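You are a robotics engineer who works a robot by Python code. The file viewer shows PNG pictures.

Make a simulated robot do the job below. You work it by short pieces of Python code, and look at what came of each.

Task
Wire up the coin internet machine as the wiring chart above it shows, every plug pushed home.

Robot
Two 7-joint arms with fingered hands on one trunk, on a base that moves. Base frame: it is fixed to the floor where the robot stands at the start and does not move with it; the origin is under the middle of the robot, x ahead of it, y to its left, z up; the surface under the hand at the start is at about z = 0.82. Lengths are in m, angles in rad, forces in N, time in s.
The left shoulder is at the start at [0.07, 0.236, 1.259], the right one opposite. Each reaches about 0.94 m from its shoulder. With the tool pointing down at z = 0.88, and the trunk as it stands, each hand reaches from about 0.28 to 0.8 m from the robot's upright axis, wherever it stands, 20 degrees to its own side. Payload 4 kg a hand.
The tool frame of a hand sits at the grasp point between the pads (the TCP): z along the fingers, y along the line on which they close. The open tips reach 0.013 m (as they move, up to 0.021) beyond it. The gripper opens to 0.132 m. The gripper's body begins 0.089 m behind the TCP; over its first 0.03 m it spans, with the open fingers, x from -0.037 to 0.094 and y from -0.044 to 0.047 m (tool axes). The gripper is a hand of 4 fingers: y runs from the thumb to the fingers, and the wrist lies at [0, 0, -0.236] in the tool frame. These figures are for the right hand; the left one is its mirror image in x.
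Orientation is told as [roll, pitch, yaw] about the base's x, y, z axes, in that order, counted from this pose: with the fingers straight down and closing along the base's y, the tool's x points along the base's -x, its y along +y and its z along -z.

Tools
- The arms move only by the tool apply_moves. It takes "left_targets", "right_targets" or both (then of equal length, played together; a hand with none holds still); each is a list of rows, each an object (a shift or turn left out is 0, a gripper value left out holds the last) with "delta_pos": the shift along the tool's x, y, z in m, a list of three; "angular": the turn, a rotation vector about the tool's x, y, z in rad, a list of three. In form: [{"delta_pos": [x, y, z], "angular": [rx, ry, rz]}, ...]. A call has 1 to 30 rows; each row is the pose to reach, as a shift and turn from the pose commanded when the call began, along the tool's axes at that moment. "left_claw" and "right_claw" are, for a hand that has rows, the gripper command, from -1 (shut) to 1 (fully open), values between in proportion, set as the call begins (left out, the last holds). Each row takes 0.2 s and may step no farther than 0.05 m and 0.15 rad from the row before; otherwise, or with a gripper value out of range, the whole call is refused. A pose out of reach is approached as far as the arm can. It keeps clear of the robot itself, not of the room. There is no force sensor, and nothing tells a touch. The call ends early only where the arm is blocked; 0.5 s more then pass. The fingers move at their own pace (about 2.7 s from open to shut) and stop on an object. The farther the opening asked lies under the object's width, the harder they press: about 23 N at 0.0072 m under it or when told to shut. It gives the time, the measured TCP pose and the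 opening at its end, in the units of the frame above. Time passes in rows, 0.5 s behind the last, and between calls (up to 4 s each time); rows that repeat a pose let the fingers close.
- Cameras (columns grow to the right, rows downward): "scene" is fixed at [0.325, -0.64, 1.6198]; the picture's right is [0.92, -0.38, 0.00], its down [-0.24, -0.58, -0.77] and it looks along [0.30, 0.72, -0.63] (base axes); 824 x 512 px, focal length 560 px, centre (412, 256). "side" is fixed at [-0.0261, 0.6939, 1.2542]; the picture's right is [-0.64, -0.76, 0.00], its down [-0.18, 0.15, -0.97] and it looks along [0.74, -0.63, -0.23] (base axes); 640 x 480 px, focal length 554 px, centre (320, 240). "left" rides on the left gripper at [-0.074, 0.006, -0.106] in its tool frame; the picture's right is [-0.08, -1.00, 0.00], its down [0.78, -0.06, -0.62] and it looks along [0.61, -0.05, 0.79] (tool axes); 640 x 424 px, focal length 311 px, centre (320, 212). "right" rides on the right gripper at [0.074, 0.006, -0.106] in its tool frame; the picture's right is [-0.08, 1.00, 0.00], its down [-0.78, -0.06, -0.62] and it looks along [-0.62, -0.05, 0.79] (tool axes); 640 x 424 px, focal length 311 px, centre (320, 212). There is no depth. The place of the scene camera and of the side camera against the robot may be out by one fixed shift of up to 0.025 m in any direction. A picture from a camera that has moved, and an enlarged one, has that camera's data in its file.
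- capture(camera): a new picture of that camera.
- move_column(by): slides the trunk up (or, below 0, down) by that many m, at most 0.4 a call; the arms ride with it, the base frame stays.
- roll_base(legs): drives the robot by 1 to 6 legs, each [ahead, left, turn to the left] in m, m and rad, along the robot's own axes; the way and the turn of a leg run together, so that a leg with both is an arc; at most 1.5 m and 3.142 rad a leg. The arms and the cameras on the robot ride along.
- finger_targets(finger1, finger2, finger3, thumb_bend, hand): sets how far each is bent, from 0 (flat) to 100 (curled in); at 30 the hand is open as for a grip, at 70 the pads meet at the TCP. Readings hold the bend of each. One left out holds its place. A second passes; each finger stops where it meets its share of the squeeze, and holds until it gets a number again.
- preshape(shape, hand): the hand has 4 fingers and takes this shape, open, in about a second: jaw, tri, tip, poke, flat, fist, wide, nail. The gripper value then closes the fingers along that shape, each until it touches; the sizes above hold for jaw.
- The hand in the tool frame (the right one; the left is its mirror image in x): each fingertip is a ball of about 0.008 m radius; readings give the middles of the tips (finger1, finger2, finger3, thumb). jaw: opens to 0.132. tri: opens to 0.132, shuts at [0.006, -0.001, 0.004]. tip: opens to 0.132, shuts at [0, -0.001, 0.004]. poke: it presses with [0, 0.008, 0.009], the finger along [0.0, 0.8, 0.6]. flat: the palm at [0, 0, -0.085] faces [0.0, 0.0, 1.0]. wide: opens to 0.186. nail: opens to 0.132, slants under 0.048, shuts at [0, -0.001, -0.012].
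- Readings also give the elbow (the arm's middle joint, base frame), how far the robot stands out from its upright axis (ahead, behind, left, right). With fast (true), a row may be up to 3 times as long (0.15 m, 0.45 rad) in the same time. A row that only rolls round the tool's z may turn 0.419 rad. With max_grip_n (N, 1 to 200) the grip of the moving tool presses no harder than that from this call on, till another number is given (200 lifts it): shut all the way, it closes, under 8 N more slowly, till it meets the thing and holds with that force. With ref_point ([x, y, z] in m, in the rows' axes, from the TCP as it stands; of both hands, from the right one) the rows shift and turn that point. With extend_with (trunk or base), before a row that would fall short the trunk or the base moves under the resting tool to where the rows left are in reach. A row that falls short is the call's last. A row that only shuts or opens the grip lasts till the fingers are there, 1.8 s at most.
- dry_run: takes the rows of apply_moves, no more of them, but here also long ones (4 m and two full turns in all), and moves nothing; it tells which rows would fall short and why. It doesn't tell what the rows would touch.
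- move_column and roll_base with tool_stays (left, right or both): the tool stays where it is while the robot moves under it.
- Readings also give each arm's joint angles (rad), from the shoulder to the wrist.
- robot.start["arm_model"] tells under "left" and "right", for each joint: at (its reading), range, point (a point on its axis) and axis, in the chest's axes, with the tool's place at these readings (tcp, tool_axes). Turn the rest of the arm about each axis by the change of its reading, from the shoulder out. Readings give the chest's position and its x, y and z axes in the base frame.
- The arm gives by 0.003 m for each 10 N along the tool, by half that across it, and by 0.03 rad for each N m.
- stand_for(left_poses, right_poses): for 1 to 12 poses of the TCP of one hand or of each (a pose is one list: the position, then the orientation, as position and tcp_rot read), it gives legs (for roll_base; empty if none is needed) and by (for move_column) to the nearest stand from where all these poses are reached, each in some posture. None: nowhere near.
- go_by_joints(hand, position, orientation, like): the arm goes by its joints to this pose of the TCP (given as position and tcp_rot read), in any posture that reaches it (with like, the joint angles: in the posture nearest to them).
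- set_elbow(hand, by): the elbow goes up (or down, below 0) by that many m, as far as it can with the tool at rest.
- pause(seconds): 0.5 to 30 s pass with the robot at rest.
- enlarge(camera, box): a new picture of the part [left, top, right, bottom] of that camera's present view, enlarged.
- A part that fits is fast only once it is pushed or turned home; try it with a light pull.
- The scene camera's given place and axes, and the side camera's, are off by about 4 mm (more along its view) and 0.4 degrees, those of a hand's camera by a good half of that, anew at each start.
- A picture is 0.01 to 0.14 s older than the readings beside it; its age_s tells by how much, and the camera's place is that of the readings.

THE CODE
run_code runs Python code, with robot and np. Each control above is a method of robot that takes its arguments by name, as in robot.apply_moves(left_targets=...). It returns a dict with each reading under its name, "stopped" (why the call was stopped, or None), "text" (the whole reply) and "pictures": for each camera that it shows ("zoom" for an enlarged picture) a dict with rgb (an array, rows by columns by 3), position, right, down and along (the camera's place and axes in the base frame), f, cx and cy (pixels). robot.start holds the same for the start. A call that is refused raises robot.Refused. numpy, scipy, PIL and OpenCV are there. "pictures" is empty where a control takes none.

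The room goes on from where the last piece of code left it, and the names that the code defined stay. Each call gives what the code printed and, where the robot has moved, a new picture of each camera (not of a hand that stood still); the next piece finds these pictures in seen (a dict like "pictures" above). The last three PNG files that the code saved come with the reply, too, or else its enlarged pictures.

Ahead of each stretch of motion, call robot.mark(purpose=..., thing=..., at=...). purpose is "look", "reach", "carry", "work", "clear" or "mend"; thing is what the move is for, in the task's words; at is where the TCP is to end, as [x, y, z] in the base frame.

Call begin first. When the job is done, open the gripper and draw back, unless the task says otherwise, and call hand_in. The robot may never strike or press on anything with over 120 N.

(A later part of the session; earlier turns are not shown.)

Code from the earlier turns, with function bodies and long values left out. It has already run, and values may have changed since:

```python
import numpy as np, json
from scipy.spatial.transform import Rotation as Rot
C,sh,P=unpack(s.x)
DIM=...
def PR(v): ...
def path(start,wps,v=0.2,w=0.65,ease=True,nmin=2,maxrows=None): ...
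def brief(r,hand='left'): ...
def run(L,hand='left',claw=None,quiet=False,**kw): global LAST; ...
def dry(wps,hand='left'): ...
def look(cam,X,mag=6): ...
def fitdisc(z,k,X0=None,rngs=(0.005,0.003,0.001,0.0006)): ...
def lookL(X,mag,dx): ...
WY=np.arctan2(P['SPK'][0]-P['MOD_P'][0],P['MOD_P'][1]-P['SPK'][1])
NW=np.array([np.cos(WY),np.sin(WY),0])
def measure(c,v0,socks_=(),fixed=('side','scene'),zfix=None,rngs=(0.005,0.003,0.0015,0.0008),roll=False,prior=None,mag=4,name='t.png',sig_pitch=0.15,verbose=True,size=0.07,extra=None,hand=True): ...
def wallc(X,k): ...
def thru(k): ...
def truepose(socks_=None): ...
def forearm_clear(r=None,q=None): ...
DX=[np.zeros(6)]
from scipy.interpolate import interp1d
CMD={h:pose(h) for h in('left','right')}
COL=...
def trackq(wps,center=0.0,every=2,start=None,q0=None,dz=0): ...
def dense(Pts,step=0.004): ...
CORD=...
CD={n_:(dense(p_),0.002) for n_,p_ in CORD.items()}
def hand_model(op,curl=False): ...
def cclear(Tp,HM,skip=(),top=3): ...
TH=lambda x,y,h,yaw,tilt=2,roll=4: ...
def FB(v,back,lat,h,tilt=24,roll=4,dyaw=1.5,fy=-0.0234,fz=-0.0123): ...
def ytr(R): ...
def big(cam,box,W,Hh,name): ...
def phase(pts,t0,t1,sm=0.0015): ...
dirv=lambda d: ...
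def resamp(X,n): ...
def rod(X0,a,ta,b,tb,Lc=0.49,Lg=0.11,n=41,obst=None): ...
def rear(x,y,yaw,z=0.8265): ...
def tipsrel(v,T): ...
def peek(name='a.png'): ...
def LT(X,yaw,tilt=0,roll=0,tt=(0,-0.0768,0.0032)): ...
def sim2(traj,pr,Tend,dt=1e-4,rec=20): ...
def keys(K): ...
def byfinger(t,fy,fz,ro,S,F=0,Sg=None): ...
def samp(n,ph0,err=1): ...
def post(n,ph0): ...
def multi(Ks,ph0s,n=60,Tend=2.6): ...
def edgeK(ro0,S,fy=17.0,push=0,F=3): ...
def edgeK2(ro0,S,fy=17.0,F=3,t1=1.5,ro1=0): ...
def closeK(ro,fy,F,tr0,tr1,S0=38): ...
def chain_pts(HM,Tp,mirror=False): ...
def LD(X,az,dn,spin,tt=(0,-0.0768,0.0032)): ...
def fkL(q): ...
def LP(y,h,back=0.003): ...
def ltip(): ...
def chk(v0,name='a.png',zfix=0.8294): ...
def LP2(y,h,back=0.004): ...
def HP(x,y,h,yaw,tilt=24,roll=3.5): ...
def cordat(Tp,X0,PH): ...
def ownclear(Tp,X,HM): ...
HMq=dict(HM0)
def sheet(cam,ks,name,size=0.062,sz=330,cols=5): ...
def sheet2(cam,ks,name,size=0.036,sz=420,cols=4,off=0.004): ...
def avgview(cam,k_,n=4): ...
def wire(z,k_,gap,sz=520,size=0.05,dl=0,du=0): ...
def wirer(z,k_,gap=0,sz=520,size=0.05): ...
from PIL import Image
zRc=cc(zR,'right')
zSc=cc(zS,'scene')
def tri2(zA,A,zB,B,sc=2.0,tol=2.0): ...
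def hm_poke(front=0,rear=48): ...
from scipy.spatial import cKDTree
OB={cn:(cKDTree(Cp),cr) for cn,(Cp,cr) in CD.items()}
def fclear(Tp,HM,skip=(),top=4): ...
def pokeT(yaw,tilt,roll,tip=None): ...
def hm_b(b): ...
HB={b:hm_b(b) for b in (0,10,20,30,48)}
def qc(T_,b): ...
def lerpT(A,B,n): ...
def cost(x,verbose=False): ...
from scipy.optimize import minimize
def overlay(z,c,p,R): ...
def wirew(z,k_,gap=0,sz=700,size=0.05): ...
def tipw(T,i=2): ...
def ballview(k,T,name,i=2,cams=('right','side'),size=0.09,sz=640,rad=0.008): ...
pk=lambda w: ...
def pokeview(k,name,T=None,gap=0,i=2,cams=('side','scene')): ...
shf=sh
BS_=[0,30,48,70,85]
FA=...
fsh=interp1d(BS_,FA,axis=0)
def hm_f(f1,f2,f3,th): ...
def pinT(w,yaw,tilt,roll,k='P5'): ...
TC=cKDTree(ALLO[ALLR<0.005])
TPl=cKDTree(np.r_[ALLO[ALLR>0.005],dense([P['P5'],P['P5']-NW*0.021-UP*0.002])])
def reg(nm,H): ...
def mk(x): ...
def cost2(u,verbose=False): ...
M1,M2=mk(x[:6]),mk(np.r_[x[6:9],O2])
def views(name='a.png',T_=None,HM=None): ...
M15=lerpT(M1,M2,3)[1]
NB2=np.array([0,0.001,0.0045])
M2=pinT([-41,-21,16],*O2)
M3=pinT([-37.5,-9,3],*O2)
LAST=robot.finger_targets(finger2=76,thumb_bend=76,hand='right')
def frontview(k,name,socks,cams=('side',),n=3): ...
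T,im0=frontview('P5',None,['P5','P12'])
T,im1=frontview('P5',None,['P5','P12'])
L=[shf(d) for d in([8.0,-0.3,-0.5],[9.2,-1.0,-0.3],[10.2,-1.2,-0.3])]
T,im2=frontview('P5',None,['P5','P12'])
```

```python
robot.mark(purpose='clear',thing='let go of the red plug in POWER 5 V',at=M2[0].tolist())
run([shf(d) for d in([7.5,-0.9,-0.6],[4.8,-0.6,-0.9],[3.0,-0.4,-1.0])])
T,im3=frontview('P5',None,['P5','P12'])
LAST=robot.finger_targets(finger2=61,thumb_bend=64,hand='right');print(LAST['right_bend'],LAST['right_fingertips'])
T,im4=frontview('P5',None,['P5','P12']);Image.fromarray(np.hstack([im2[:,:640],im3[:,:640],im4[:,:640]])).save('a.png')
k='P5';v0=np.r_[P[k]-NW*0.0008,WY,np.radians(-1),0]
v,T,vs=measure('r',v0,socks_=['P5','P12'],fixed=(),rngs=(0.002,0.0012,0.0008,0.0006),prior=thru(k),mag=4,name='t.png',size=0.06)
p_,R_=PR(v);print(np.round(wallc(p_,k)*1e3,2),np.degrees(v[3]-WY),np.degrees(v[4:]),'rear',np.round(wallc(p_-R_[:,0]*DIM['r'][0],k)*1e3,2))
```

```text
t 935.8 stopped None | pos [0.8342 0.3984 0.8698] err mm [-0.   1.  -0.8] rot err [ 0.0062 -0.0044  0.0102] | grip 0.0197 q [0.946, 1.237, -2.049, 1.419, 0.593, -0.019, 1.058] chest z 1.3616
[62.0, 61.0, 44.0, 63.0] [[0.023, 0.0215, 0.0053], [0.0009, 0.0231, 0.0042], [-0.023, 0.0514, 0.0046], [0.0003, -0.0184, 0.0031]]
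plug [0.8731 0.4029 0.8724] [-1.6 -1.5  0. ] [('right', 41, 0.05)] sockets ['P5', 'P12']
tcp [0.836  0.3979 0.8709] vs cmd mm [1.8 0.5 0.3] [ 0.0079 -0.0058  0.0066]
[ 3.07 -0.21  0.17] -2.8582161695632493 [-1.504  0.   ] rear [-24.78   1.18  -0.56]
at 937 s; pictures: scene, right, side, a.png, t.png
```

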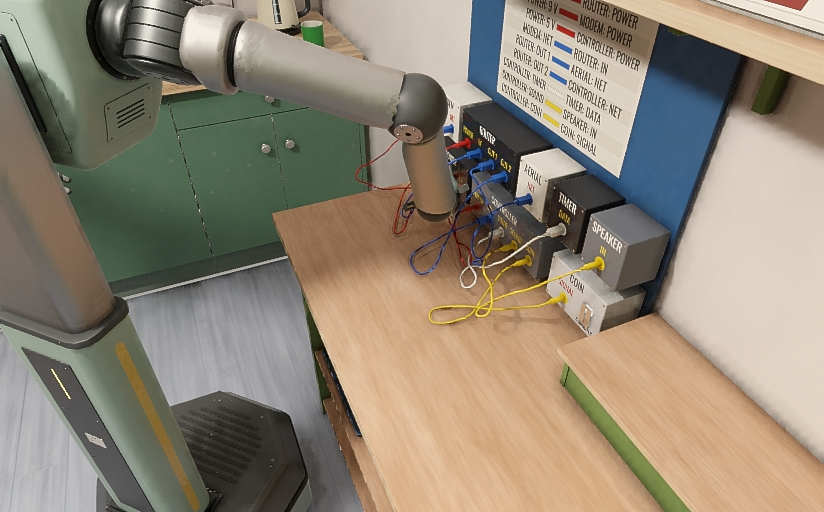

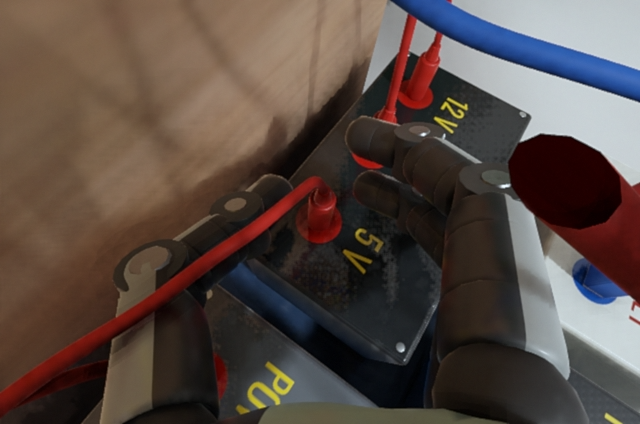

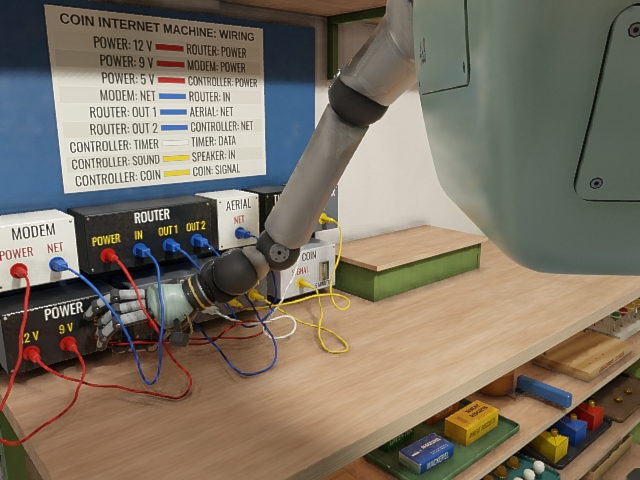

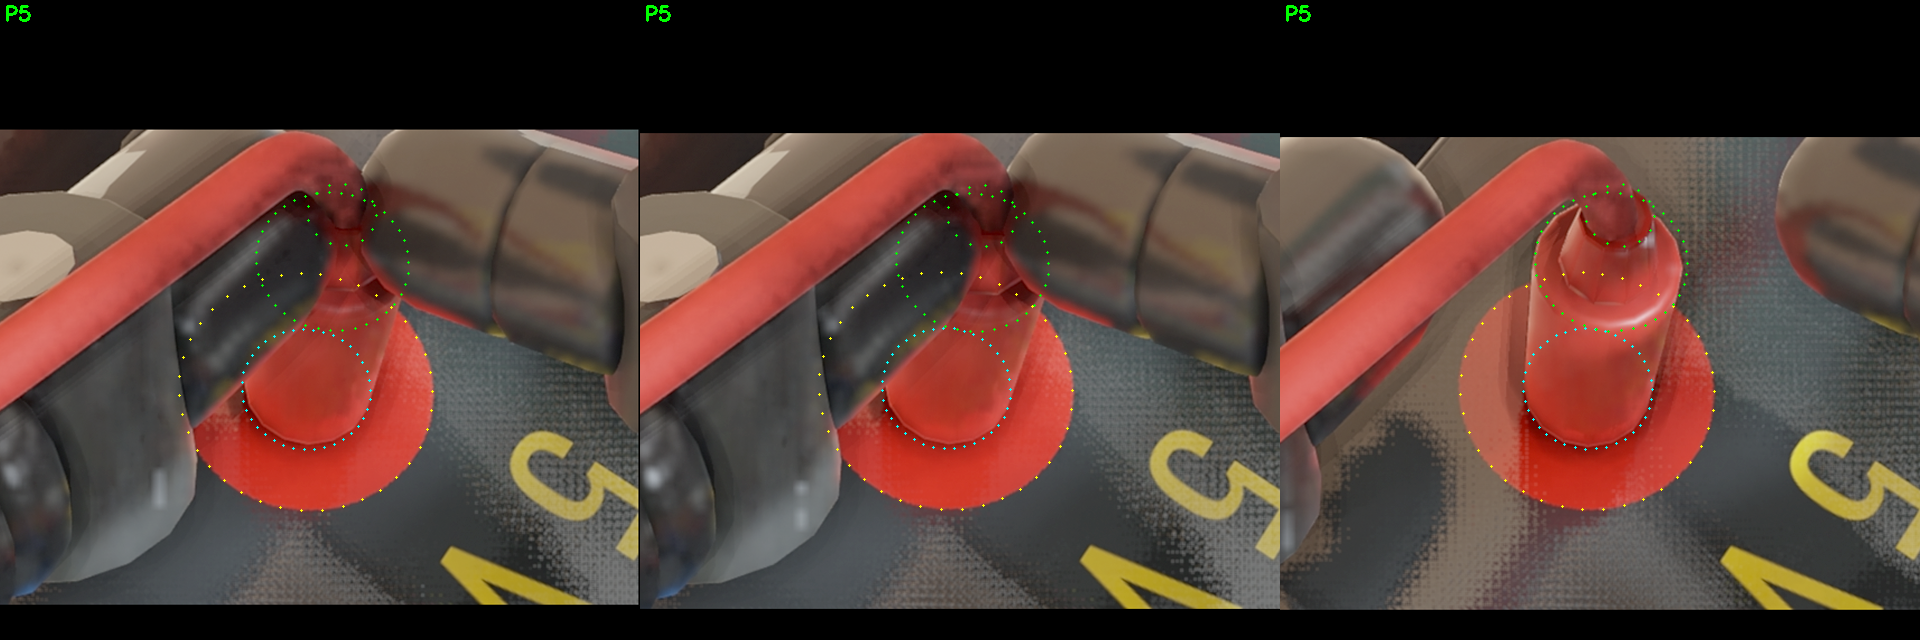

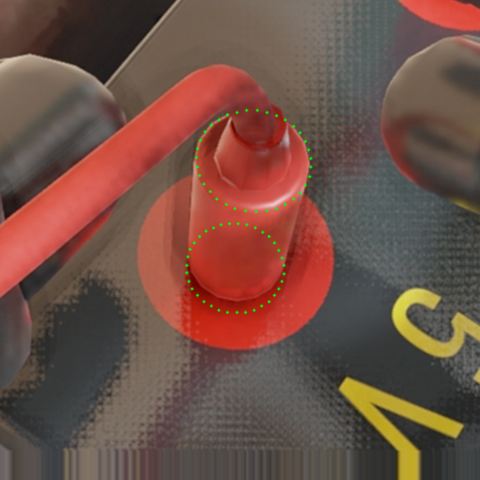

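```python
robot.mark(purpose='clear',thing='draw back from the red plug in POWER 5 V',at=M1[0].tolist())
run(path(CMD['right'],[M3,M2,M15],v=0.05,w=0.35))
views('b.png')
k='P5';v0=np.r_[P[k]-NW*0.0008,WY+0.02,np.radians(-1),0]
v,T,vs=measure('r',v0,socks_=['P5','P9','P12','MOD_P'],fixed=('side',),rngs=(0.002,0.0012,0.0008,0.0006),prior=thru(k),mag=5,name='t.png',size=0.06)
p_,R_=PR(v);print(np.round(wallc(p_,k)*1e3,2),np.degrees(v[3]-WY),np.degrees(v[4:]),'rear',np.round(wallc(p_-R_[:,0]*DIM['r'][0],k)*1e3,2))
k='P9';v0=np.r_[P[k]-NW*0.0005,WY,np.radians(-1),0]
v,T,vs=measure('r',v0,socks_=['P5','P9','P12','MOD_P'],fixed=('side',),rngs=(0.002,0.0012,0.0008,0.0006),prior=thru(k),mag=6,name=None,size=0.06)
p_,R_=PR(v);print(np.round(wallc(p_,k)*1e3,2),np.degrees(v[3]-WY),np.degrees(v[4:]))
Image.fromarray(np.hstack([wirer(avgview('side',k,4)[0],k,0,sz=520) for k in('P9','P5')])).save('a.png')
```

```text
t 939.1 stopped None | pos [0.8076 0.3406 0.8983] err mm [ 1.6  1.9 -0.9] rot err [ 0.0081 -0.0053  0.0046] | grip 0.032 q [0.948, 1.438, -2.046, 1.67, 0.567, -0.122, 1.021] chest z 1.3616
plug [0.8704 0.4028 0.8721] [ 1.3  0.3 -0. ] [('right', 50, 0.06), ('side', 20, 0.17)] sockets ['P5', 'P9', 'P12', 'MOD_P']
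tcp [0.8074 0.339  0.8981] vs cmd mm [ 1.5  0.3 -1.1] [ 0.0087 -0.005   0.0037]
[ 0.36 -0.29 -0.2 ] -0.006934342959984855 [ 0.31 -0.  ] rear [-27.53  -0.29  -0.05]
plug [0.8687 0.4579 0.8724] [1.3 1.1 0. ] [('right', 103, 0.07), ('side', 18, 0.17)] sockets ['P5', 'P9', 'P12', 'MOD_P']
tcp [0.8074 0.339  0.8981] vs cmd mm [ 1.5  0.3 -1.1] [ 0.0085 -0.0047  0.0039]
[-0.15 -0.09  0.15] 0.010421427636062602 [1.0746 0.    ]
at 939 s; pictures: scene, right, side, b.png, t.png, a.png
```

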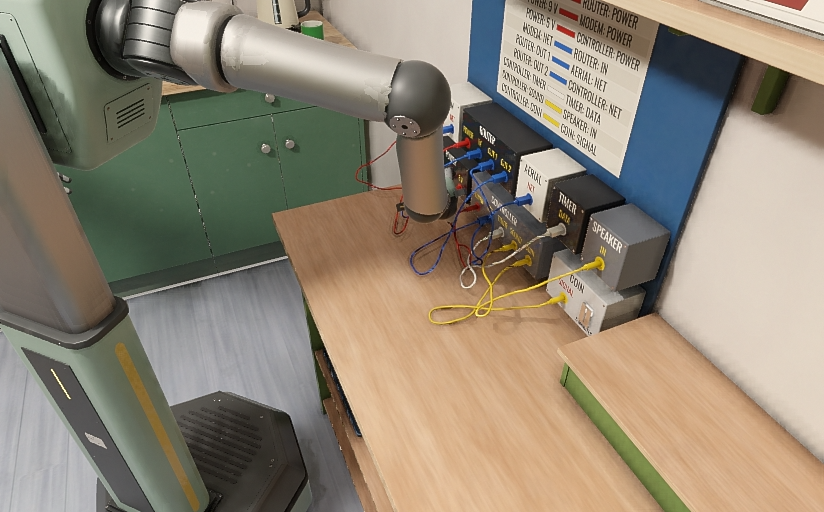

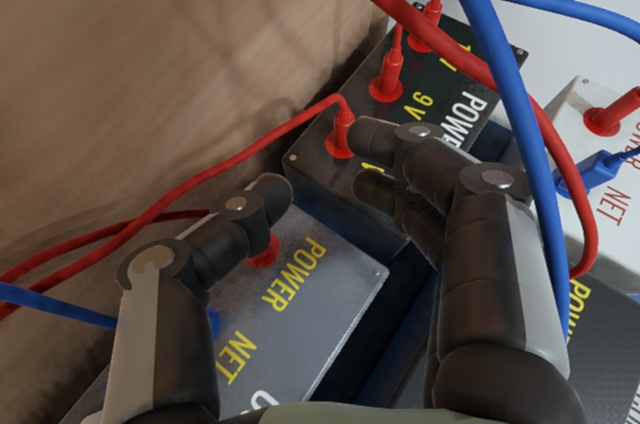

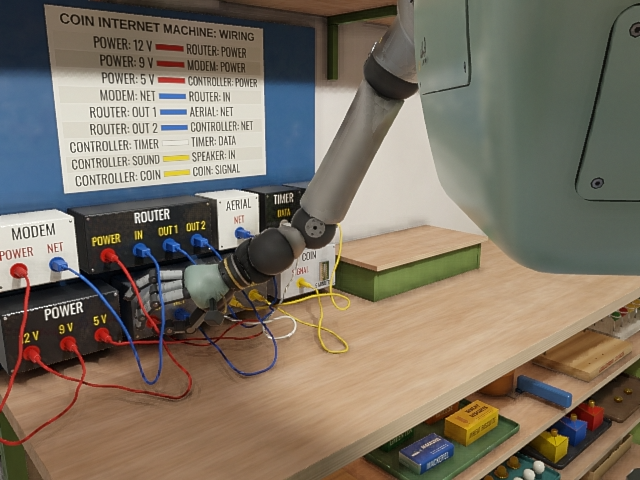

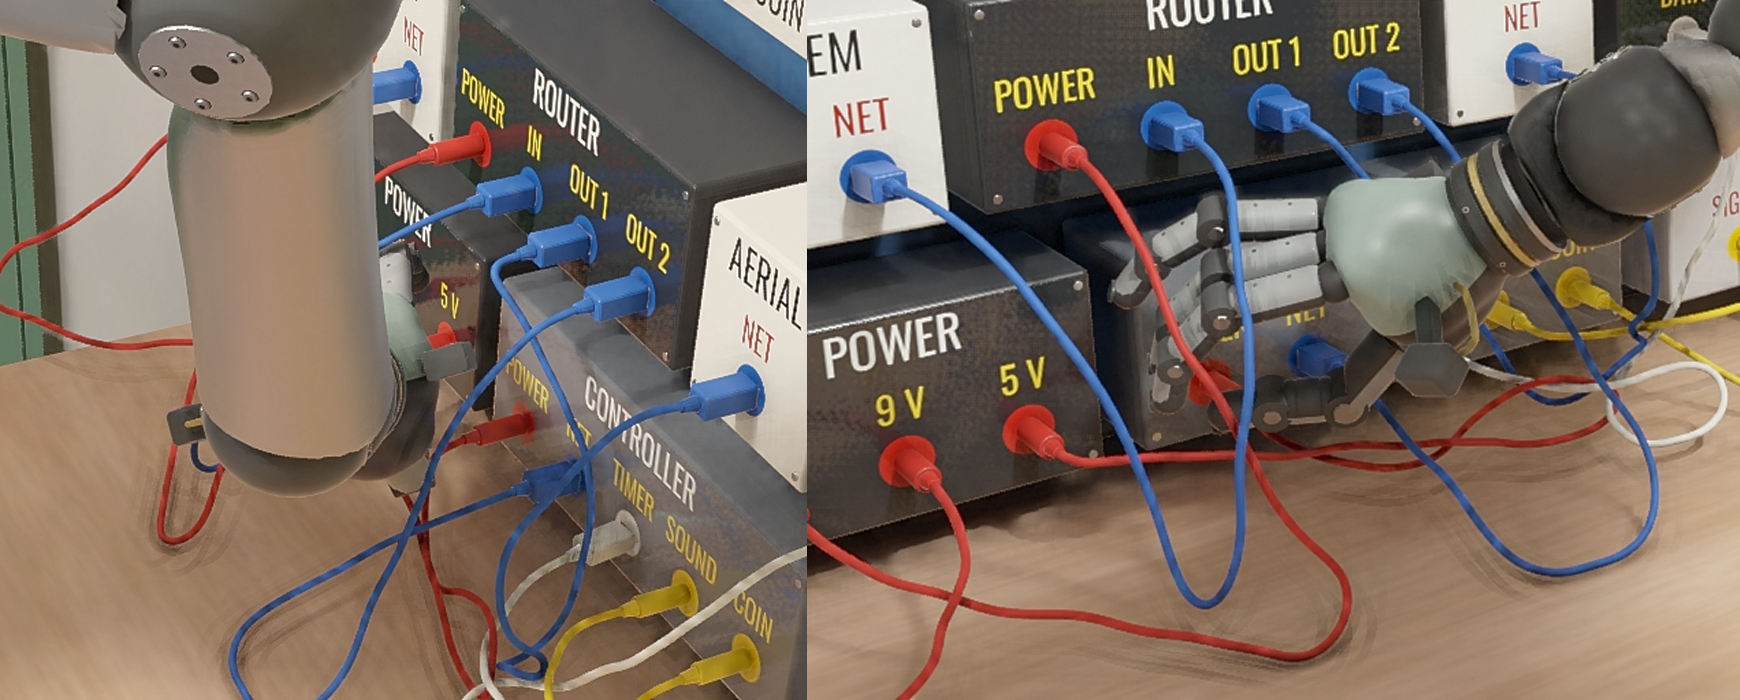

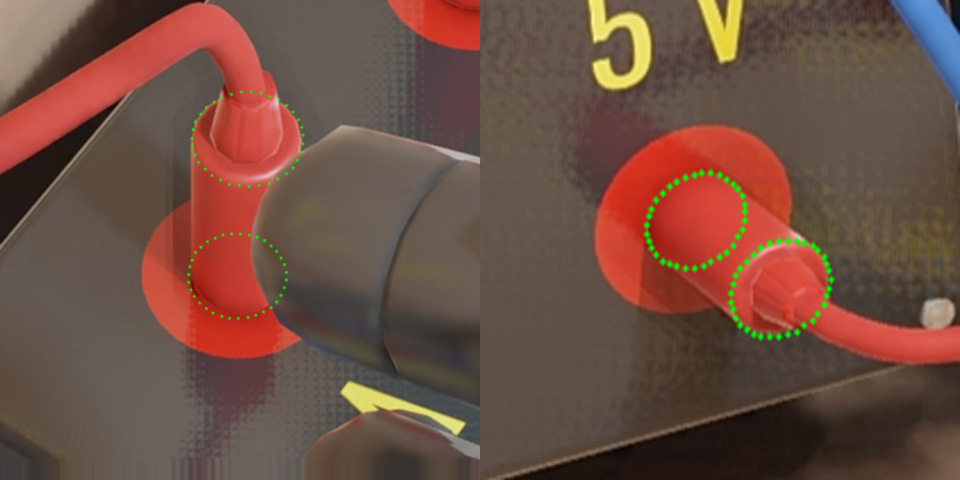

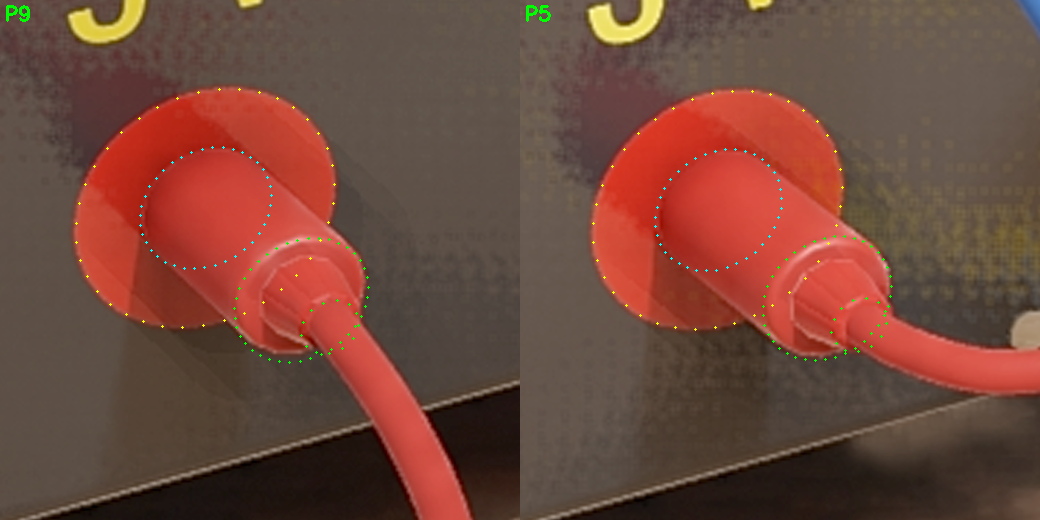

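```python
A=[(1015,522),(950,545),(890,595),(830,655),(790,705),(778,770),(785,820),(810,848),(835,865),(825,878),(785,868)]
o=tri2(zSc,A,zRc,[(300,375),(215,415),(228,440),(185,470),(160,510),(150,600),(152,700),(165,790),(182,845),(215,900)],tol=2.5);print()
A=[(935,795),(890,810),(855,840),(842,890),(850,940),(880,985)]
tri2(zSc,A,zRc,[(380,462),(340,452),(280,445),(200,442),(100,442),(0,445)],tol=2.5);print()
A=[(865,722),(830,745),(800,775),(775,810),(758,850),(765,885)]
tri2(zSc,A,zRc,[(490,440),(465,422),(440,405),(400,390),(340,372),(300,355),(298,320),(285,290),(250,258),(190,243)],tol=2.5);
```

```text
(1015, 522) [[0.835, 0.113, 1.017]]
(950, 545) [[0.814, 0.12, 1.008]]
(890, 595) [[0.794, 0.122, 0.992]]
(830, 655) [[0.774, 0.125, 0.97]]
(790, 705) [[0.761, 0.127, 0.95]]
(778, 770) [[0.757, 0.125, 0.925]]
(785, 820) [[0.761, 0.123, 0.902]]
(810, 848) [[0.774, 0.126, 0.883]]
(835, 865) [[0.781, 0.12, 0.878]]
(825, 878) [[0.777, 0.119, 0.874]]
(785, 868) [[0.775, 0.144, 0.859]]

(935, 795) []
(890, 810) [[0.819, 0.147, 0.872]]
(855, 840) [[0.795, 0.131, 0.877]]
(842, 890) [[0.774, 0.101, 0.882]]
(850, 940) [[0.761, 0.071, 0.887]]
(880, 985) []

(865, 722) []
(830, 745) [[0.821, 0.197, 0.866]]
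(800, 775) [[0.803, 0.188, 0.864]]
(775, 810) [[0.785, 0.174, 0.862]]
(758, 850) [[0.769, 0.156, 0.861]]
(765, 885) [[0.768, 0.147, 0.851]]
at 939 s; pictures: none, as the robot has not moved
```

```python
CORD['B2b']=[[0.84,0.121,1.007],[0.814,0.12,1.004],[0.794,0.122,0.992],[0.774,0.125,0.97],[0.761,0.127,0.95],[0.757,0.125,0.925],[0.761,0.123,0.902],[0.774,0.126,0.883],[0.781,0.12,0.878],[0.775,0.144,0.859]]
CORD['Y']=[[0.84,0.148,0.872],[0.819,0.147,0.872],[0.795,0.131,0.877],[0.774,0.101,0.882],[0.761,0.071,0.887]]
CORD['W'][:5]=[[0.839,0.1995,0.871],[0.821,0.197,0.867],[0.803,0.188,0.864],[0.785,0.174,0.862],[0.769,0.156,0.861]]
CORD['R5'][:4]=[[0.834,0.402,0.872],[0.821,0.398,0.871],[0.81,0.379,0.871],[0.801,0.354,0.869]]
for k in('B2b','Y','W','R5'): CD[k]=(dense(CORD[k]),0.002);OB[k]=(cKDTree(CD[k][0]),0.002)
OB['plP5']=(cKDTree(dense([P['P5'],P['P5']-NW*0.028])),0.007)
def hm_f(f1,f2,f3,th):
    H=dict(HMq);H.pop('block')
    for nm,x_,b in(('rear',-0.023,f1),('f2',0,f2),('front',0.023,f3)): H[nm]=(dense([[x_,-a,c] for a,c in fsh(b)]+[[x_,-0.033,-0.085]]),0.0085)
    a=fsh(th);H['thumb']=(dense([[0,a[0,0]+0.002,a[0,1]],[0,a[1,0]+0.005,a[1,1]],[0,a[2,0]+0.007,a[2,1]],[0,0.035,-0.088]]),0.010);return H
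def search(k,w,own,yaws,tilts,rolls,shapes,top=14,skew=0.25):
    res=[]
    for f1,f3 in shapes:
        H=hm_f(f1,65,f3,65)
        for yaw in yaws:
            for tilt in tilts:
                for roll in rolls:
                    T_=pinT(w,yaw,tilt,roll,k)
                    if abs(T_[1][:,1]@NW)>skew: continue
                    c_=fclear(T_,H,skip={('thumb',own),('f2',own),('thumb','pl'+k),('f2','pl'+k)},top=6)
                    res.append((sum(np.exp(-a/6) for a,b,c in c_),f1,f3,yaw,tilt,roll,round(float(T_[1][:,1]@NW),2),[(float(a),b,c) for a,b,c in c_[:5]],np.round(T_[0]+T_[1]@[0,0,-0.115],3)))
    res.sort(key=lambda a:a[0])
    for r_ in res[:top]: print(round(r_[0],2),r_[1:7],*r_[7:])
search('C_T',[-35,-3,-1],'W',range(-40,21,10),range(0,61,10),range(-80,21,10),[(60,45),(30,45),(60,15)])
print();search('C_T',[-35,-3,-1],'W',range(140,201,10),range(-70,-19,10),range(-20,81,10),[(45,60),(45,30)],top=8)
```

```text
8.21 (60, 15, 0, 10, 20, -0.0) [(-4.4, 'wrist', 'B2b'), (-2.7, 'thumb', 'B2'), (-1.7, 'thumb', 'plC_S'), (-1.6, 'front', 'B2'), (-0.1, 'thumb', 'Y')] [0.82  0.16  0.982]
8.42 (60, 45, -10, 10, 20, -0.16) [(-6.3, 'thumb', 'B2'), (-3.9, 'front', 'wall'), (-0.0, 'palm', 'B2b'), (0.3, 'palm', 'B3up'), (0.9, 'front', 'B2')] [0.813 0.164 0.982]
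8.42 (30, 45, -10, 10, 20, -0.16) [(-6.3, 'thumb', 'B2'), (-3.9, 'front', 'wall'), (-0.0, 'palm', 'B2b'), (0.3, 'palm', 'B3up'), (0.9, 'front', 'B2')] [0.813 0.164 0.982]
8.44 (60, 45, 0, 10, 20, -0.0) [(-4.4, 'wrist', 'B2b'), (-2.7, 'thumb', 'B2'), (-2.6, 'front', 'B2'), (-1.7, 'thumb', 'plC_S'), (-0.1, 'thumb', 'Y')] [0.82  0.16  0.982]
8.44 (30, 45, 0, 10, 20, -0.0) [(-4.4, 'wrist', 'B2b'), (-2.7, 'thumb', 'B2'), (-2.6, 'front', 'B2'), (-1.7, 'thumb', 'plC_S'), (-0.1, 'thumb', 'Y')] [0.82  0.16  0.982]
9.84 (60, 45, 20, 20, -50, 0.22) [(-10.1, 'thumb', 'B2'), (-4.0, 'f2', 'B3low'), (-1.9, 'rear', 'R5'), (3.5, 'front', 'B3low'), (6.6, 'rear', 'B3low')] [0.77  0.265 0.943]
10.21 (60, 15, 10, 20, -40, 0.13) [(-10.4, 'thumb', 'B2'), (-3.0, 'front', 'bench'), (-2.5, 'f2', 'B3low'), (0.7, 'rear', 'B3low'), (8.1, 'palm', 'B3up')] [0.785 0.263 0.957]
10.24 (60, 15, 10, 30, -40, 0.13) [(-10.6, 'thumb', 'B2'), (-1.1, 'f2', 'B3low'), (-0.7, 'front', 'bench'), (0.6, 'palm', 'B3up'), (2.3, 'rear', 'R5')] [0.768 0.254 0.95 ]
10.43 (60, 15, -10, 10, 20, -0.16) [(-8.3, 'front', 'wall'), (-6.3, 'thumb', 'B2'), (-0.0, 'palm', 'B2b'), (0.3, 'palm', 'B3up'), (1.1, 'thumb', 'Y')] [0.813 0.164 0.982]
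10.59 (60, 45, 10, 30, -40, 0.13) [(-10.6, 'thumb', 'B2'), (-1.1, 'f2', 'B3low'), (-0.1, 'front', 'plC_N'), (0.4, 'front', 'B3low'), (0.6, 'palm', 'B3up')] [0.768 0.254 0.95 ]
10.78 (60, 45, 10, 20, -40, 0.13) [(-10.4, 'thumb', 'B2'), (-3.3, 'front', 'plC_N'), (-2.5, 'f2', 'B3low'), (0.7, 'rear', 'B3low'), (2.0, 'front', 'B3low')] [0.785 0.263 0.957]
10.85 (60, 15, 0, 40, -40, 0.0) [(-9.7, 'thumb', 'B2'), (-5.5, 'f2', 'B3low'), (-0.9, 'rear', 'B3low'), (0.2, 'rear', 'R5'), (1.2, 'front', 'bench')] [0.761 0.257 0.941]
11.08 (60, 45, 20, 30, -50, 0.22) [(-10.0, 'thumb', 'B2'), (-6.9, 'rear', 'R5'), (-0.2, 'front', 'B3low'), (0.7, 'f2', 'B3low'), (4.6, 'palm', 'B3up')] [0.755 0.252 0.937]
11.11 (60, 15, 0, 30, -30, 0.0) [(-10.8, 'thumb', 'B2'), (-6.1, 'palm', 'B3up'), (-0.0, 'rear', 'B3low'), (1.6, 'f2', 'B3low'), (6.7, 'thumb', 'B3up')] [0.779 0.251 0.96 ]

5.53 (45, 30, 160, -60, 50, 0.22) [(-5.0, 'f2', 'B2'), (-0.1, 'thumb', 'B3low'), (0.2, 'thumb', 'R5'), (0.4, 'ball', 'B1'), (9.9, 'wrist', 'B1')] [0.756 0.275 0.91 ]
5.97 (45, 60, 160, -60, 50, 0.22) [(-5.0, 'f2', 'B2'), (-0.1, 'thumb', 'B3low'), (0.2, 'thumb', 'R5'), (0.4, 'ball', 'B1'), (3.5, 'front', 'B2')] [0.756 0.275 0.91 ]
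5.98 (45, 30, 170, -50, 50, 0.11) [(-6.5, 'f2', 'B2'), (-4.4, 'thumb', 'B3low'), (5.3, 'thumb', 'R5'), (8.6, 'ball', 'B1'), (10.3, 'front', 'B3up')] [0.758 0.271 0.921]
6.36 (45, 60, 170, -50, 50, 0.11) [(-6.5, 'f2', 'B2'), (-4.4, 'thumb', 'B3low'), (3.5, 'front', 'B2'), (5.3, 'thumb', 'R5'), (8.6, 'ball', 'B1')] [0.758 0.271 0.921]
7.73 (45, 30, 170, -50, 40, 0.13) [(-7.8, 'f2', 'B2'), (-7.2, 'thumb', 'B3low'), (6.7, 'front', 'B3up'), (9.8, 'thumb', 'plC_N'), (13.0, 'cam', 'B2')] [0.756 0.261 0.931]
8.1 (45, 30, 180, -40, 50, 0.0) [(-8.0, 'thumb', 'B3low'), (-7.3, 'f2', 'B2'), (8.0, 'front', 'B3up'), (8.4, 'thumb', 'R5'), (8.7, 'rear', 'wall')] [0.761 0.267 0.931]
8.22 (45, 60, 180, -40, 60, 0.0) [(-5.7, 'f2', 'B2'), (-4.0, 'thumb', 'B3low'), (-2.4, 'ball', 'B1'), (-0.2, 'thumb', 'R5'), (2.0, 'rear', 'B2')] [0.761 0.276 0.918]
8.22 (45, 30, 180, -40, 60, 0.0) [(-5.7, 'f2', 'B2'), (-4.0, 'thumb', 'B3low'), (-2.4, 'ball', 'B1'), (-0.2, 'thumb', 'R5'), (2.0, 'rear', 'B2')] [0.761 0.276 0.918]
at 939 s; pictures: none, as the robot has not moved
```

```python
FA[4]=[[-0.016,-0.005],[0.004,-0.012],[0.030,-0.042]];fsh=interp1d(BS_,FA,axis=0)
search('C_T',[-35,-3,-1],'W',range(-40,31,7),range(10,71,7),range(-80,-9,7),[(84,84)],top=20,skew=0.27)
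for cn in('B2','B3up','B3low','W'): print(cn,np.round([wallc(np.array(x_),'C_T')*1e3 for x_ in CORD[cn]]).astype(int).tolist())
```

```text
7.97 (84, 84, 16, 17, -38, 0.22) [(-8.7, 'thumb', 'B2'), (0.2, 'rear', 'W'), (1.1, 'f2', 'B3low'), (1.4, 'palm', 'B3up'), (2.1, 'front', 'plC_T')] [0.785 0.257 0.961]
9.52 (84, 84, 9, 24, -38, 0.12) [(-10.1, 'thumb', 'B2'), (-1.6, 'rear', 'W'), (-1.0, 'f2', 'B3low'), (2.4, 'palm', 'B3up'), (3.3, 'front', 'plC_T')] [0.78  0.258 0.957]
9.56 (84, 84, 9, 17, -38, 0.12) [(-10.0, 'thumb', 'B2'), (-2.0, 'f2', 'B3low'), (1.0, 'rear', 'W'), (1.4, 'front', 'plC_T'), (1.9, 'palm', 'B2')] [0.792 0.263 0.961]
9.8 (84, 84, 16, 24, -38, 0.22) [(-8.9, 'thumb', 'B2'), (-4.6, 'palm', 'B3up'), (-2.4, 'rear', 'W'), (2.6, 'f2', 'B3low'), (3.2, 'rear', 'B2')] [0.773 0.25  0.957]
9.85 (84, 84, 16, 10, -38, 0.22) [(-8.4, 'thumb', 'B2'), (-5.6, 'palm', 'B2'), (-0.3, 'f2', 'B3low'), (0.1, 'front', 'plC_T'), (2.9, 'rear', 'W')] [0.798 0.263 0.963]
9.95 (84, 84, -5, 24, -31, -0.07) [(-10.5, 'thumb', 'B2'), (-0.6, 'f2', 'B3low'), (-0.6, 'rear', 'W'), (2.2, 'palm', 'B3up'), (2.6, 'front', 'plC_T')] [0.795 0.26  0.964]
10.01 (84, 84, 2, 24, -38, 0.03) [(-10.2, 'thumb', 'B2'), (-3.6, 'f2', 'B3low'), (-0.9, 'rear', 'W'), (2.8, 'front', 'plC_T'), (4.6, 'front', 'B2')] [0.787 0.265 0.957]
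10.08 (84, 84, 16, 24, -45, 0.19) [(-10.0, 'thumb', 'B2'), (-2.8, 'f2', 'B3low'), (-2.8, 'rear', 'W'), (3.0, 'front', 'B3low'), (4.1, 'front', 'plC_T')] [0.77  0.259 0.948]
10.16 (84, 84, 9, 17, -31, 0.13) [(-8.9, 'thumb', 'B2'), (-5.8, 'palm', 'B3up'), (0.6, 'palm', 'B2'), (1.0, 'rear', 'W'), (1.4, 'front', 'plC_T')] [0.795 0.252 0.969]
10.31 (84, 84, -12, 31, -31, -0.18) [(-9.4, 'thumb', 'B2'), (-2.8, 'f2', 'B3low'), (-2.4, 'rear', 'W'), (-0.1, 'front', 'B2'), (0.9, 'f2', 'plC_N')] [0.789 0.264 0.959]
10.34 (84, 84, 2, 31, -38, 0.03) [(-9.9, 'thumb', 'B2'), (-3.7, 'rear', 'W'), (-3.4, 'f2', 'B3low'), (2.8, 'front', 'B2'), (4.4, 'front', 'plC_T')] [0.774 0.26  0.951]
10.66 (84, 84, -5, 31, -31, -0.07) [(-10.2, 'thumb', 'B2'), (-3.3, 'rear', 'W'), (-0.7, 'f2', 'B3low'), (0.4, 'palm', 'B3up'), (0.6, 'front', 'B2')] [0.782 0.257 0.959]
10.77 (84, 84, 16, 17, -45, 0.19) [(-10.1, 'thumb', 'B2'), (-4.2, 'f2', 'B3low'), (-0.3, 'rear', 'W'), (0.9, 'front', 'B3low'), (1.4, 'front', 'plC_N')] [0.782 0.267 0.951]
10.96 (84, 84, 16, 31, -45, 0.19) [(-9.8, 'thumb', 'B2'), (-5.9, 'rear', 'W'), (-0.4, 'f2', 'B3low'), (0.7, 'palm', 'B3up'), (2.0, 'rear', 'B2')] [0.759 0.251 0.943]
11.03 (84, 84, 9, 31, -38, 0.12) [(-10.1, 'thumb', 'B2'), (-4.4, 'rear', 'W'), (-2.3, 'palm', 'B3up'), (0.0, 'f2', 'B3low'), (3.5, 'front', 'B2')] [0.768 0.251 0.951]
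11.05 (84, 84, -5, 31, -38, -0.07) [(-9.7, 'thumb', 'B2'), (-5.9, 'f2', 'B3low'), (-2.6, 'rear', 'W'), (1.9, 'front', 'B2'), (3.7, 'rear', 'B3low')] [0.782 0.267 0.951]
11.1 (84, 84, 2, 24, -31, 0.03) [(-10.8, 'thumb', 'B2'), (-3.9, 'palm', 'B3up'), (-1.1, 'rear', 'W'), (1.4, 'f2', 'B3low'), (3.0, 'front', 'plC_T')] [0.788 0.254 0.964]
11.23 (84, 84, -12, 31, -24, -0.19) [(-9.3, 'thumb', 'B2'), (-5.2, 'palm', 'B3up'), (-3.5, 'rear', 'W'), (-0.5, 'front', 'B2'), (2.3, 'f2', 'B3low')] [0.787 0.253 0.964]
11.34 (84, 84, -12, 24, -31, -0.18) [(-9.4, 'thumb', 'B2'), (-3.7, 'palm', 'B2'), (-2.3, 'f2', 'B3low'), (-1.4, 'f2', 'plC_N'), (0.1, 'rear', 'W')] [0.802 0.265 0.964]
11.54 (84, 84, -12, 38, -31, -0.18) [(-9.4, 'thumb', 'B2'), (-5.1, 'rear', 'W'), (-3.3, 'f2', 'B3low'), (-2.4, 'front', 'B2'), (2.6, 'rear', 'B3low')] [0.776 0.262 0.951]
B2 [[-36, 69, 135], [-46, 69, 134], [-51, 65, 129], [-47, 56, 118], [-40, 44, 104], [-34, 29, 86], [-29, 15, 68], [-26, 3, 50], [-29, -8, 30], [-38, -20, 8], [-52, -30, -10], [-69, -37, -24], [-101, -56, -12]]
B3up [[-36, 12, 135], [-59, 11, 128], [-78, 10, 115], [-94, 7, 99], [-106, 4, 85], [-119, -2, 69], [-132, -10, 50], [-143, -15, 33], [-156, -19, 15], [-168, -28, -4], [-181, -29, -23], [-194, -20, -39]]
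B3low [[-194, -20, -39], [-204, -5, -49], [-207, 19, -50], [-201, 44, -47], [-186, 56, -39], [-165, 59, -30], [-139, 56, -22], [-111, 58, -14], [-85, 56, -8], [-58, 54, -2], [-38, 54, 2]]
W [[-36, -3, -1], [-54, -5, -5], [-72, -14, -8], [-90, -27, -10], [-107, -45, -11], [-109, -60, -13], [-112, -86, -15], [-132, -100, -22], [-146, -85, -22], [-119, -64, -9]]
at 939 s; pictures: none, as the robot has not moved
```

```python
def rebuild(target=None):
    global TC,TPl
    A_=[tr.data for n_,(tr,cr) in OB.items() if cr<0.005];B_=[tr.data for n_,(tr,cr) in OB.items() if cr>0.005]
    TC=cKDTree(np.concatenate(A_));TPl=cKDTree(np.concatenate(B_))
rebuild();reg('o',hm_f(62,62,44,63));reg('t',hm_f(84,63,84,63))
O3=(14,20,-39);F3=pinT([-36.5,-3.7,-1.3],*O3,k='C_T')
pc=lambda T_,H,n=4,**kw:[(float(a),b,c) for a,b,c in fclear(T_,H,top=n,**kw)]
print(pc(F3,HB['t'],7))
def cost3(u,verbose=False):
    x=u*5;A1,A2=pinT(x[:3],*x[3:6],k='C_T'),pinT(x[6:9],*O3,k='C_T')
    a=[qc(T_,'o') for T_ in lerpT(M1,A1,8)[1:]];s=[qc(A1,'t')];b=[qc(T_,'t') for T_ in lerpT(A1,A2,7)[1:]];c=[qc(T_,'t') for T_ in lerpT(A2,F3,6)[1:]]
    if verbose: print(np.round(x),np.round(np.array(a)*1e3),np.round(np.array(s+b)*1e3),np.round(np.array(c)*1e3))
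    rot=(Rot.from_matrix(A1[1]@M1[1].T).magnitude()+Rot.from_matrix(A1[1]@A2[1].T).magnitude())
    return np.exp(-np.array(a+s+b+c)/0.007).sum()+10*(np.linalg.norm(M1[0]-A1[0])+np.linalg.norm(A1[0]-A2[0])+np.linalg.norm(A2[0]-F3[0]))+rot
best=None
for st in ([-90,60,45,0,25,0,-58,12,20],[-80,70,40,0,25,10,-55,15,15]):
    r_=minimize(cost3,np.array(st)/5,method='Powell',options=dict(maxfev=900,xtol=0.03));print(r_.fun);cost3(r_.x,True)
    if best is None or r_.fun<best[0]: best=(r_.fun,r_.x*5)
x=best[1];A1,A2=pinT(x[:3],*x[3:6],k='C_T'),pinT(x[6:9],*O3,k='C_T')
for T_ in lerpT(A1,A2,5)+lerpT(A2,F3,5)[1:]: print(pc(T_,HB['t']))
trackq([M1,A1,A2,F3],every=3);print(dry([M1,A1,A2,F3,(F3[0]+NW*0.01,F3[1])]))
```

```text
[(-8.2, 'thumb', 'B2'), (-0.8, 'rear', 'W'), (-0.6, 'f2', 'B3low'), (1.8, 'palm', 'B3up'), (2.2, 'front', 'plC_T'), (5.1, 'thumb', 'plC_T'), (6.0, 'f2', 'plC_T')]
9.388539998523857
[-143.   68.   33.  -15.   27.   28. -145.   64.   36.] [16. 20. 22. 25. 27. 30. 33.] [35. 34. 34. 34. 31. 26. 23.] [18.  8.  2. -0. -8.]
9.328761370212842
[-138.   73.   41.  -12.   29.   43. -139.   68.   41.] [16. 19. 22. 25. 27. 30. 32.] [32. 32. 32. 32. 30. 22. 17.] [14.  9.  3. -0. -8.]
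[(32.1, 'thumb', 'B3up'), (35.9, 'thumb', 'B3low'), (44.2, 'front', 'B3up'), (47.8, 'rear', 'B3low')]
[(31.8, 'thumb', 'B3up'), (41.3, 'thumb', 'B3low'), (42.7, 'f2', 'B1'), (44.2, 'front', 'B3up')]
[(32.5, 'thumb', 'B3up'), (37.3, 'f2', 'B1'), (40.0, 'front', 'B1'), (47.8, 'front', 'B3up')]
[(25.9, 'front', 'B1'), (32.4, 'f2', 'B1'), (34.8, 'thumb', 'B3up'), (43.5, 'f2', 'R1')]
[(17.2, 'front', 'B1'), (31.5, 'f2', 'B1'), (34.0, 'front', 'R1'), (38.6, 'f2', 'R1')]
[(13.2, 'front', 'B1'), (18.5, 'thumb', 'B3up'), (22.9, 'f2', 'B3low'), (25.6, 'palm', 'B1')]
[(3.6, 'thumb', 'B3up'), (7.6, 'f2', 'B3low'), (11.3, 'f2', 'R5'), (16.2, 'palm', 'B1')]
[(-0.9, 'f2', 'B3low'), (5.7, 'thumb', 'B3up'), (12.8, 'f2', 'R5'), (13.7, 'rear', 'R5')]
[(-8.2, 'thumb', 'B2'), (-0.8, 'rear', 'W'), (-0.6, 'f2', 'B3low'), (1.8, 'palm', 'B3up')]
0 [0.802 0.325 0.902] [ 0.96  1.46 -2.04  1.72  0.54 -0.17  1.03] 0.52 0.21
3 [0.732 0.271 0.917] [ 0.95  1.66 -2.04  2.06  0.41 -0.44  0.94] 0.46 0.218
6 [0.732 0.271 0.917] [ 1.07  1.65 -1.86  2.12 -0.22 -0.65  0.99] 0.4 0.212
9 [0.732 0.271 0.917] [ 1.17  1.45 -1.73  2.07 -0.93 -0.79  1.24] 0.44 0.19
12 [0.732 0.271 0.916] [ 1.26  1.15 -1.76  1.92 -1.47 -0.77  1.48] -0.18 0.181
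15 [0.733 0.27  0.916] [ 1.57  0.78 -2.33  1.77 -1.47 -0.52  1.58] -0.36 0.142
18 [0.822 0.211 0.879] [ 1.54  0.9  -2.4   1.5  -1.21 -0.56  1.17] 0.16 0.149
19 [0.836 0.202 0.874] [ 1.53  0.91 -2.41  1.45 -1.16 -0.54  1.11] 0.15 0.151
every row is in reach
right fingertips at the last pose, as now bent (base frame): [[0.827, 0.206, 0.849], [0.846, 0.218, 0.854], [0.86, 0.25, 0.843], [0.854, 0.186, 0.882]]
at 939 s; pictures: scene, side
```

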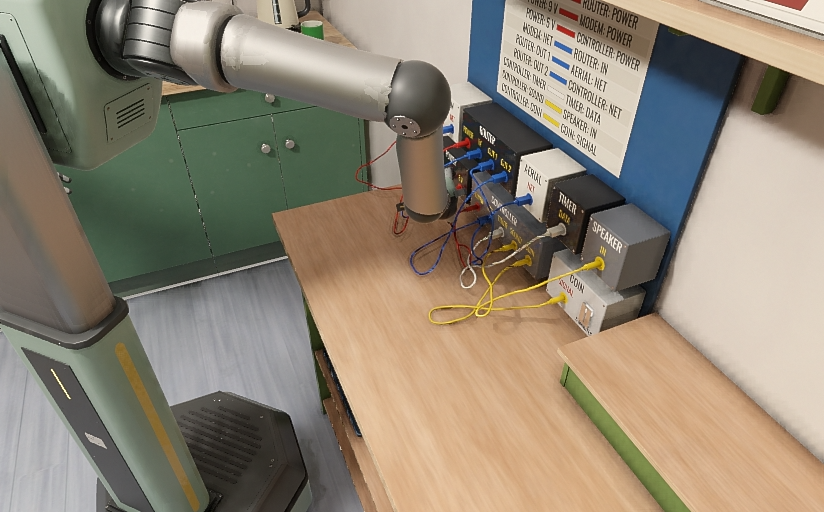

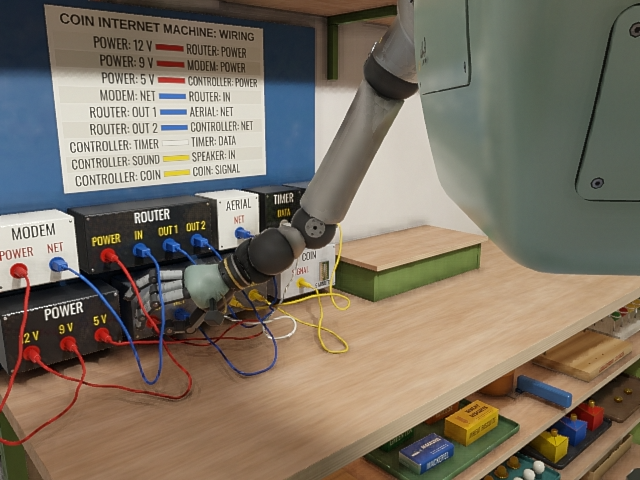

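```python
def cost4(u,verbose=False):
    x=u*5;A1,A2,A3=pinT(x[:3],*x[3:6],k='C_T'),pinT(x[6:9],*x[9:12],k='C_T'),pinT(x[12:15],*O3,k='C_T')
    a=[qc(T_,'o') for T_ in lerpT(M1,A1,6)[1:]];s=[qc(A1,'t')];b=[qc(T_,'t') for T_ in lerpT(A1,A2,6)[1:]+lerpT(A2,A3,5)[1:]];c=[qc(T_,'t') for T_ in lerpT(A3,F3,4)[1:]]
    if verbose: print(np.round(x),np.round(np.array(a)*1e3),np.round(np.array(s+b)*1e3),np.round(np.array(c)*1e3))
    rot=sum(Rot.from_matrix(p[1]@q[1].T).magnitude() for p,q in((M1,A1),(A1,A2),(A2,A3)))
    pen=sum(max(0,-39+0.4*max(0,-60-xx)-rr)**2*0.02 for xx,rr in((x[0],x[5]),(x[6],x[11]),(x[12],-39)))
    return pen+np.exp(-np.array(a+s+b+c)/0.007).sum()+10*sum(np.linalg.norm(p[0]-q[0]) for p,q in((M1,A1),(A1,A2),(A2,A3),(A3,F3)))+rot
r_=minimize(cost4,np.array([-135,70,40,-3,27,10,-95,45,25,10,22,-24,-58,12,12])/5,method='Powell',options=dict(maxfev=1500,xtol=0.03));print(r_.fun);cost4(r_.x,True)
x=r_.x*5;A1,A2,A3=pinT(x[:3],*x[3:6],k='C_T'),pinT(x[6:9],*x[9:12],k='C_T'),pinT(x[12:15],*O3,k='C_T')
for T_ in lerpT(A1,A2,3)+lerpT(A2,A3,4)[1:]+lerpT(A3,F3,4)[1:]: print(pc(T_,HB['t']))
q_=trackq([M1,A1,A2,A3,F3],every=2);print(forearm_clear(q=q_)[0]);print(dry([M1,A1,A2,A3,F3,(F3[0]+NW*0.01,F3[1])]))
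```

```text
9.392380445340333
[-107.   83.   40.  -13.   32.   45. -109.   77.   40.    8.   48.  -17.  -66.   39.   42.] [16. 19. 22. 22. 23.] [27. 25. 22. 23. 24. 20. 19. 14.  9.  7.] [ 6.  1. -8.]
[(27.4, 'thumb', 'B3low'), (28.2, 'thumb', 'B3up'), (34.1, 'thumb', 'R5'), (36.5, 'f2', 'B1')]
[(22.1, 'thumb', 'B3up'), (26.9, 'f2', 'B1'), (34.9, 'thumb', 'B3low'), (35.2, 'front', 'B1')]
[(20.2, 'front', 'B1'), (24.5, 'f2', 'B1'), (29.6, 'thumb', 'B3up'), (34.5, 'f2', 'R1')]
[(17.8, 'thumb', 'B3up'), (18.4, 'front', 'B1'), (27.4, 'f2', 'B1'), (37.6, 'f2', 'R5')]
[(10.3, 'thumb', 'B3up'), (11.3, 'front', 'B1'), (23.8, 'palm', 'B1'), (26.5, 'f2', 'B1')]
[(4.5, 'palm', 'B1'), (6.8, 'thumb', 'B3up'), (11.4, 'front', 'B1'), (19.4, 'front', 'B2')]
[(6.2, 'thumb', 'B3up'), (8.3, 'palm', 'B1'), (9.6, 'f2', 'B3low'), (13.7, 'front', 'B2')]
[(1.0, 'f2', 'B3low'), (1.0, 'thumb', 'B2'), (7.1, 'front', 'B2'), (7.7, 'thumb', 'B3up')]
[(-8.2, 'thumb', 'B2'), (-0.8, 'rear', 'W'), (-0.6, 'f2', 'B3low'), (1.8, 'palm', 'B3up')]
0 [0.801 0.325 0.902] [ 0.95  1.46 -2.04  1.72  0.54 -0.17  1.03] 0.52 0.21
2 [0.765 0.283 0.916] [ 0.95  1.59 -2.05  1.95  0.51 -0.41  0.99] 0.51 0.213
4 [0.762 0.281 0.916] [ 0.99  1.6  -2.    2.03  0.33 -0.6   0.85] 0.49 0.211
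6 [0.761 0.281 0.916] [ 1.03  1.57 -1.96  2.07  0.16 -0.79  0.73] 0.45 0.208
8 [0.761 0.281 0.915] [ 1.06  1.51 -1.93  2.08 -0.02 -0.98  0.65] 0.43 0.203
10 [0.761 0.28  0.915] [ 1.08  1.42 -1.9   2.07 -0.27 -1.16  0.67] 0.44 0.199
12 [0.761 0.278 0.915] [ 0.96  1.27 -1.61  1.99 -1.03 -1.25  1.09] 0.44 0.211
14 [0.777 0.268 0.916] [ 1.01  1.12 -1.51  1.81 -1.47 -1.05  1.31] -0.5 0.216
16 [0.801 0.247 0.917] [ 1.25  1.01 -1.77  1.58 -1.47 -0.79  1.2 ] -0.89 0.188
18 [0.829 0.211 0.885] [ 1.24  1.03 -1.87  1.45 -1.37 -0.76  0.99] 0.09 0.191
19 [0.836 0.202 0.874] [ 1.23  1.04 -1.88  1.41 -1.31 -0.76  0.94] 0.16 0.194
[[0.246 0.256 1.362]
 [0.298 0.205 1.362]
 [0.397 0.178 1.344]
 [0.632 0.142 1.285]
 [0.736 0.345 1.119]
 [0.719 0.322 1.046]
 [0.746 0.295 1.006]]
every row is in reach
right fingertips at the last pose, as now bent (base frame): [[0.827, 0.206, 0.849], [0.846, 0.218, 0.854], [0.86, 0.25, 0.843], [0.854, 0.186, 0.882]]
at 939 s; pictures: scene, side
```

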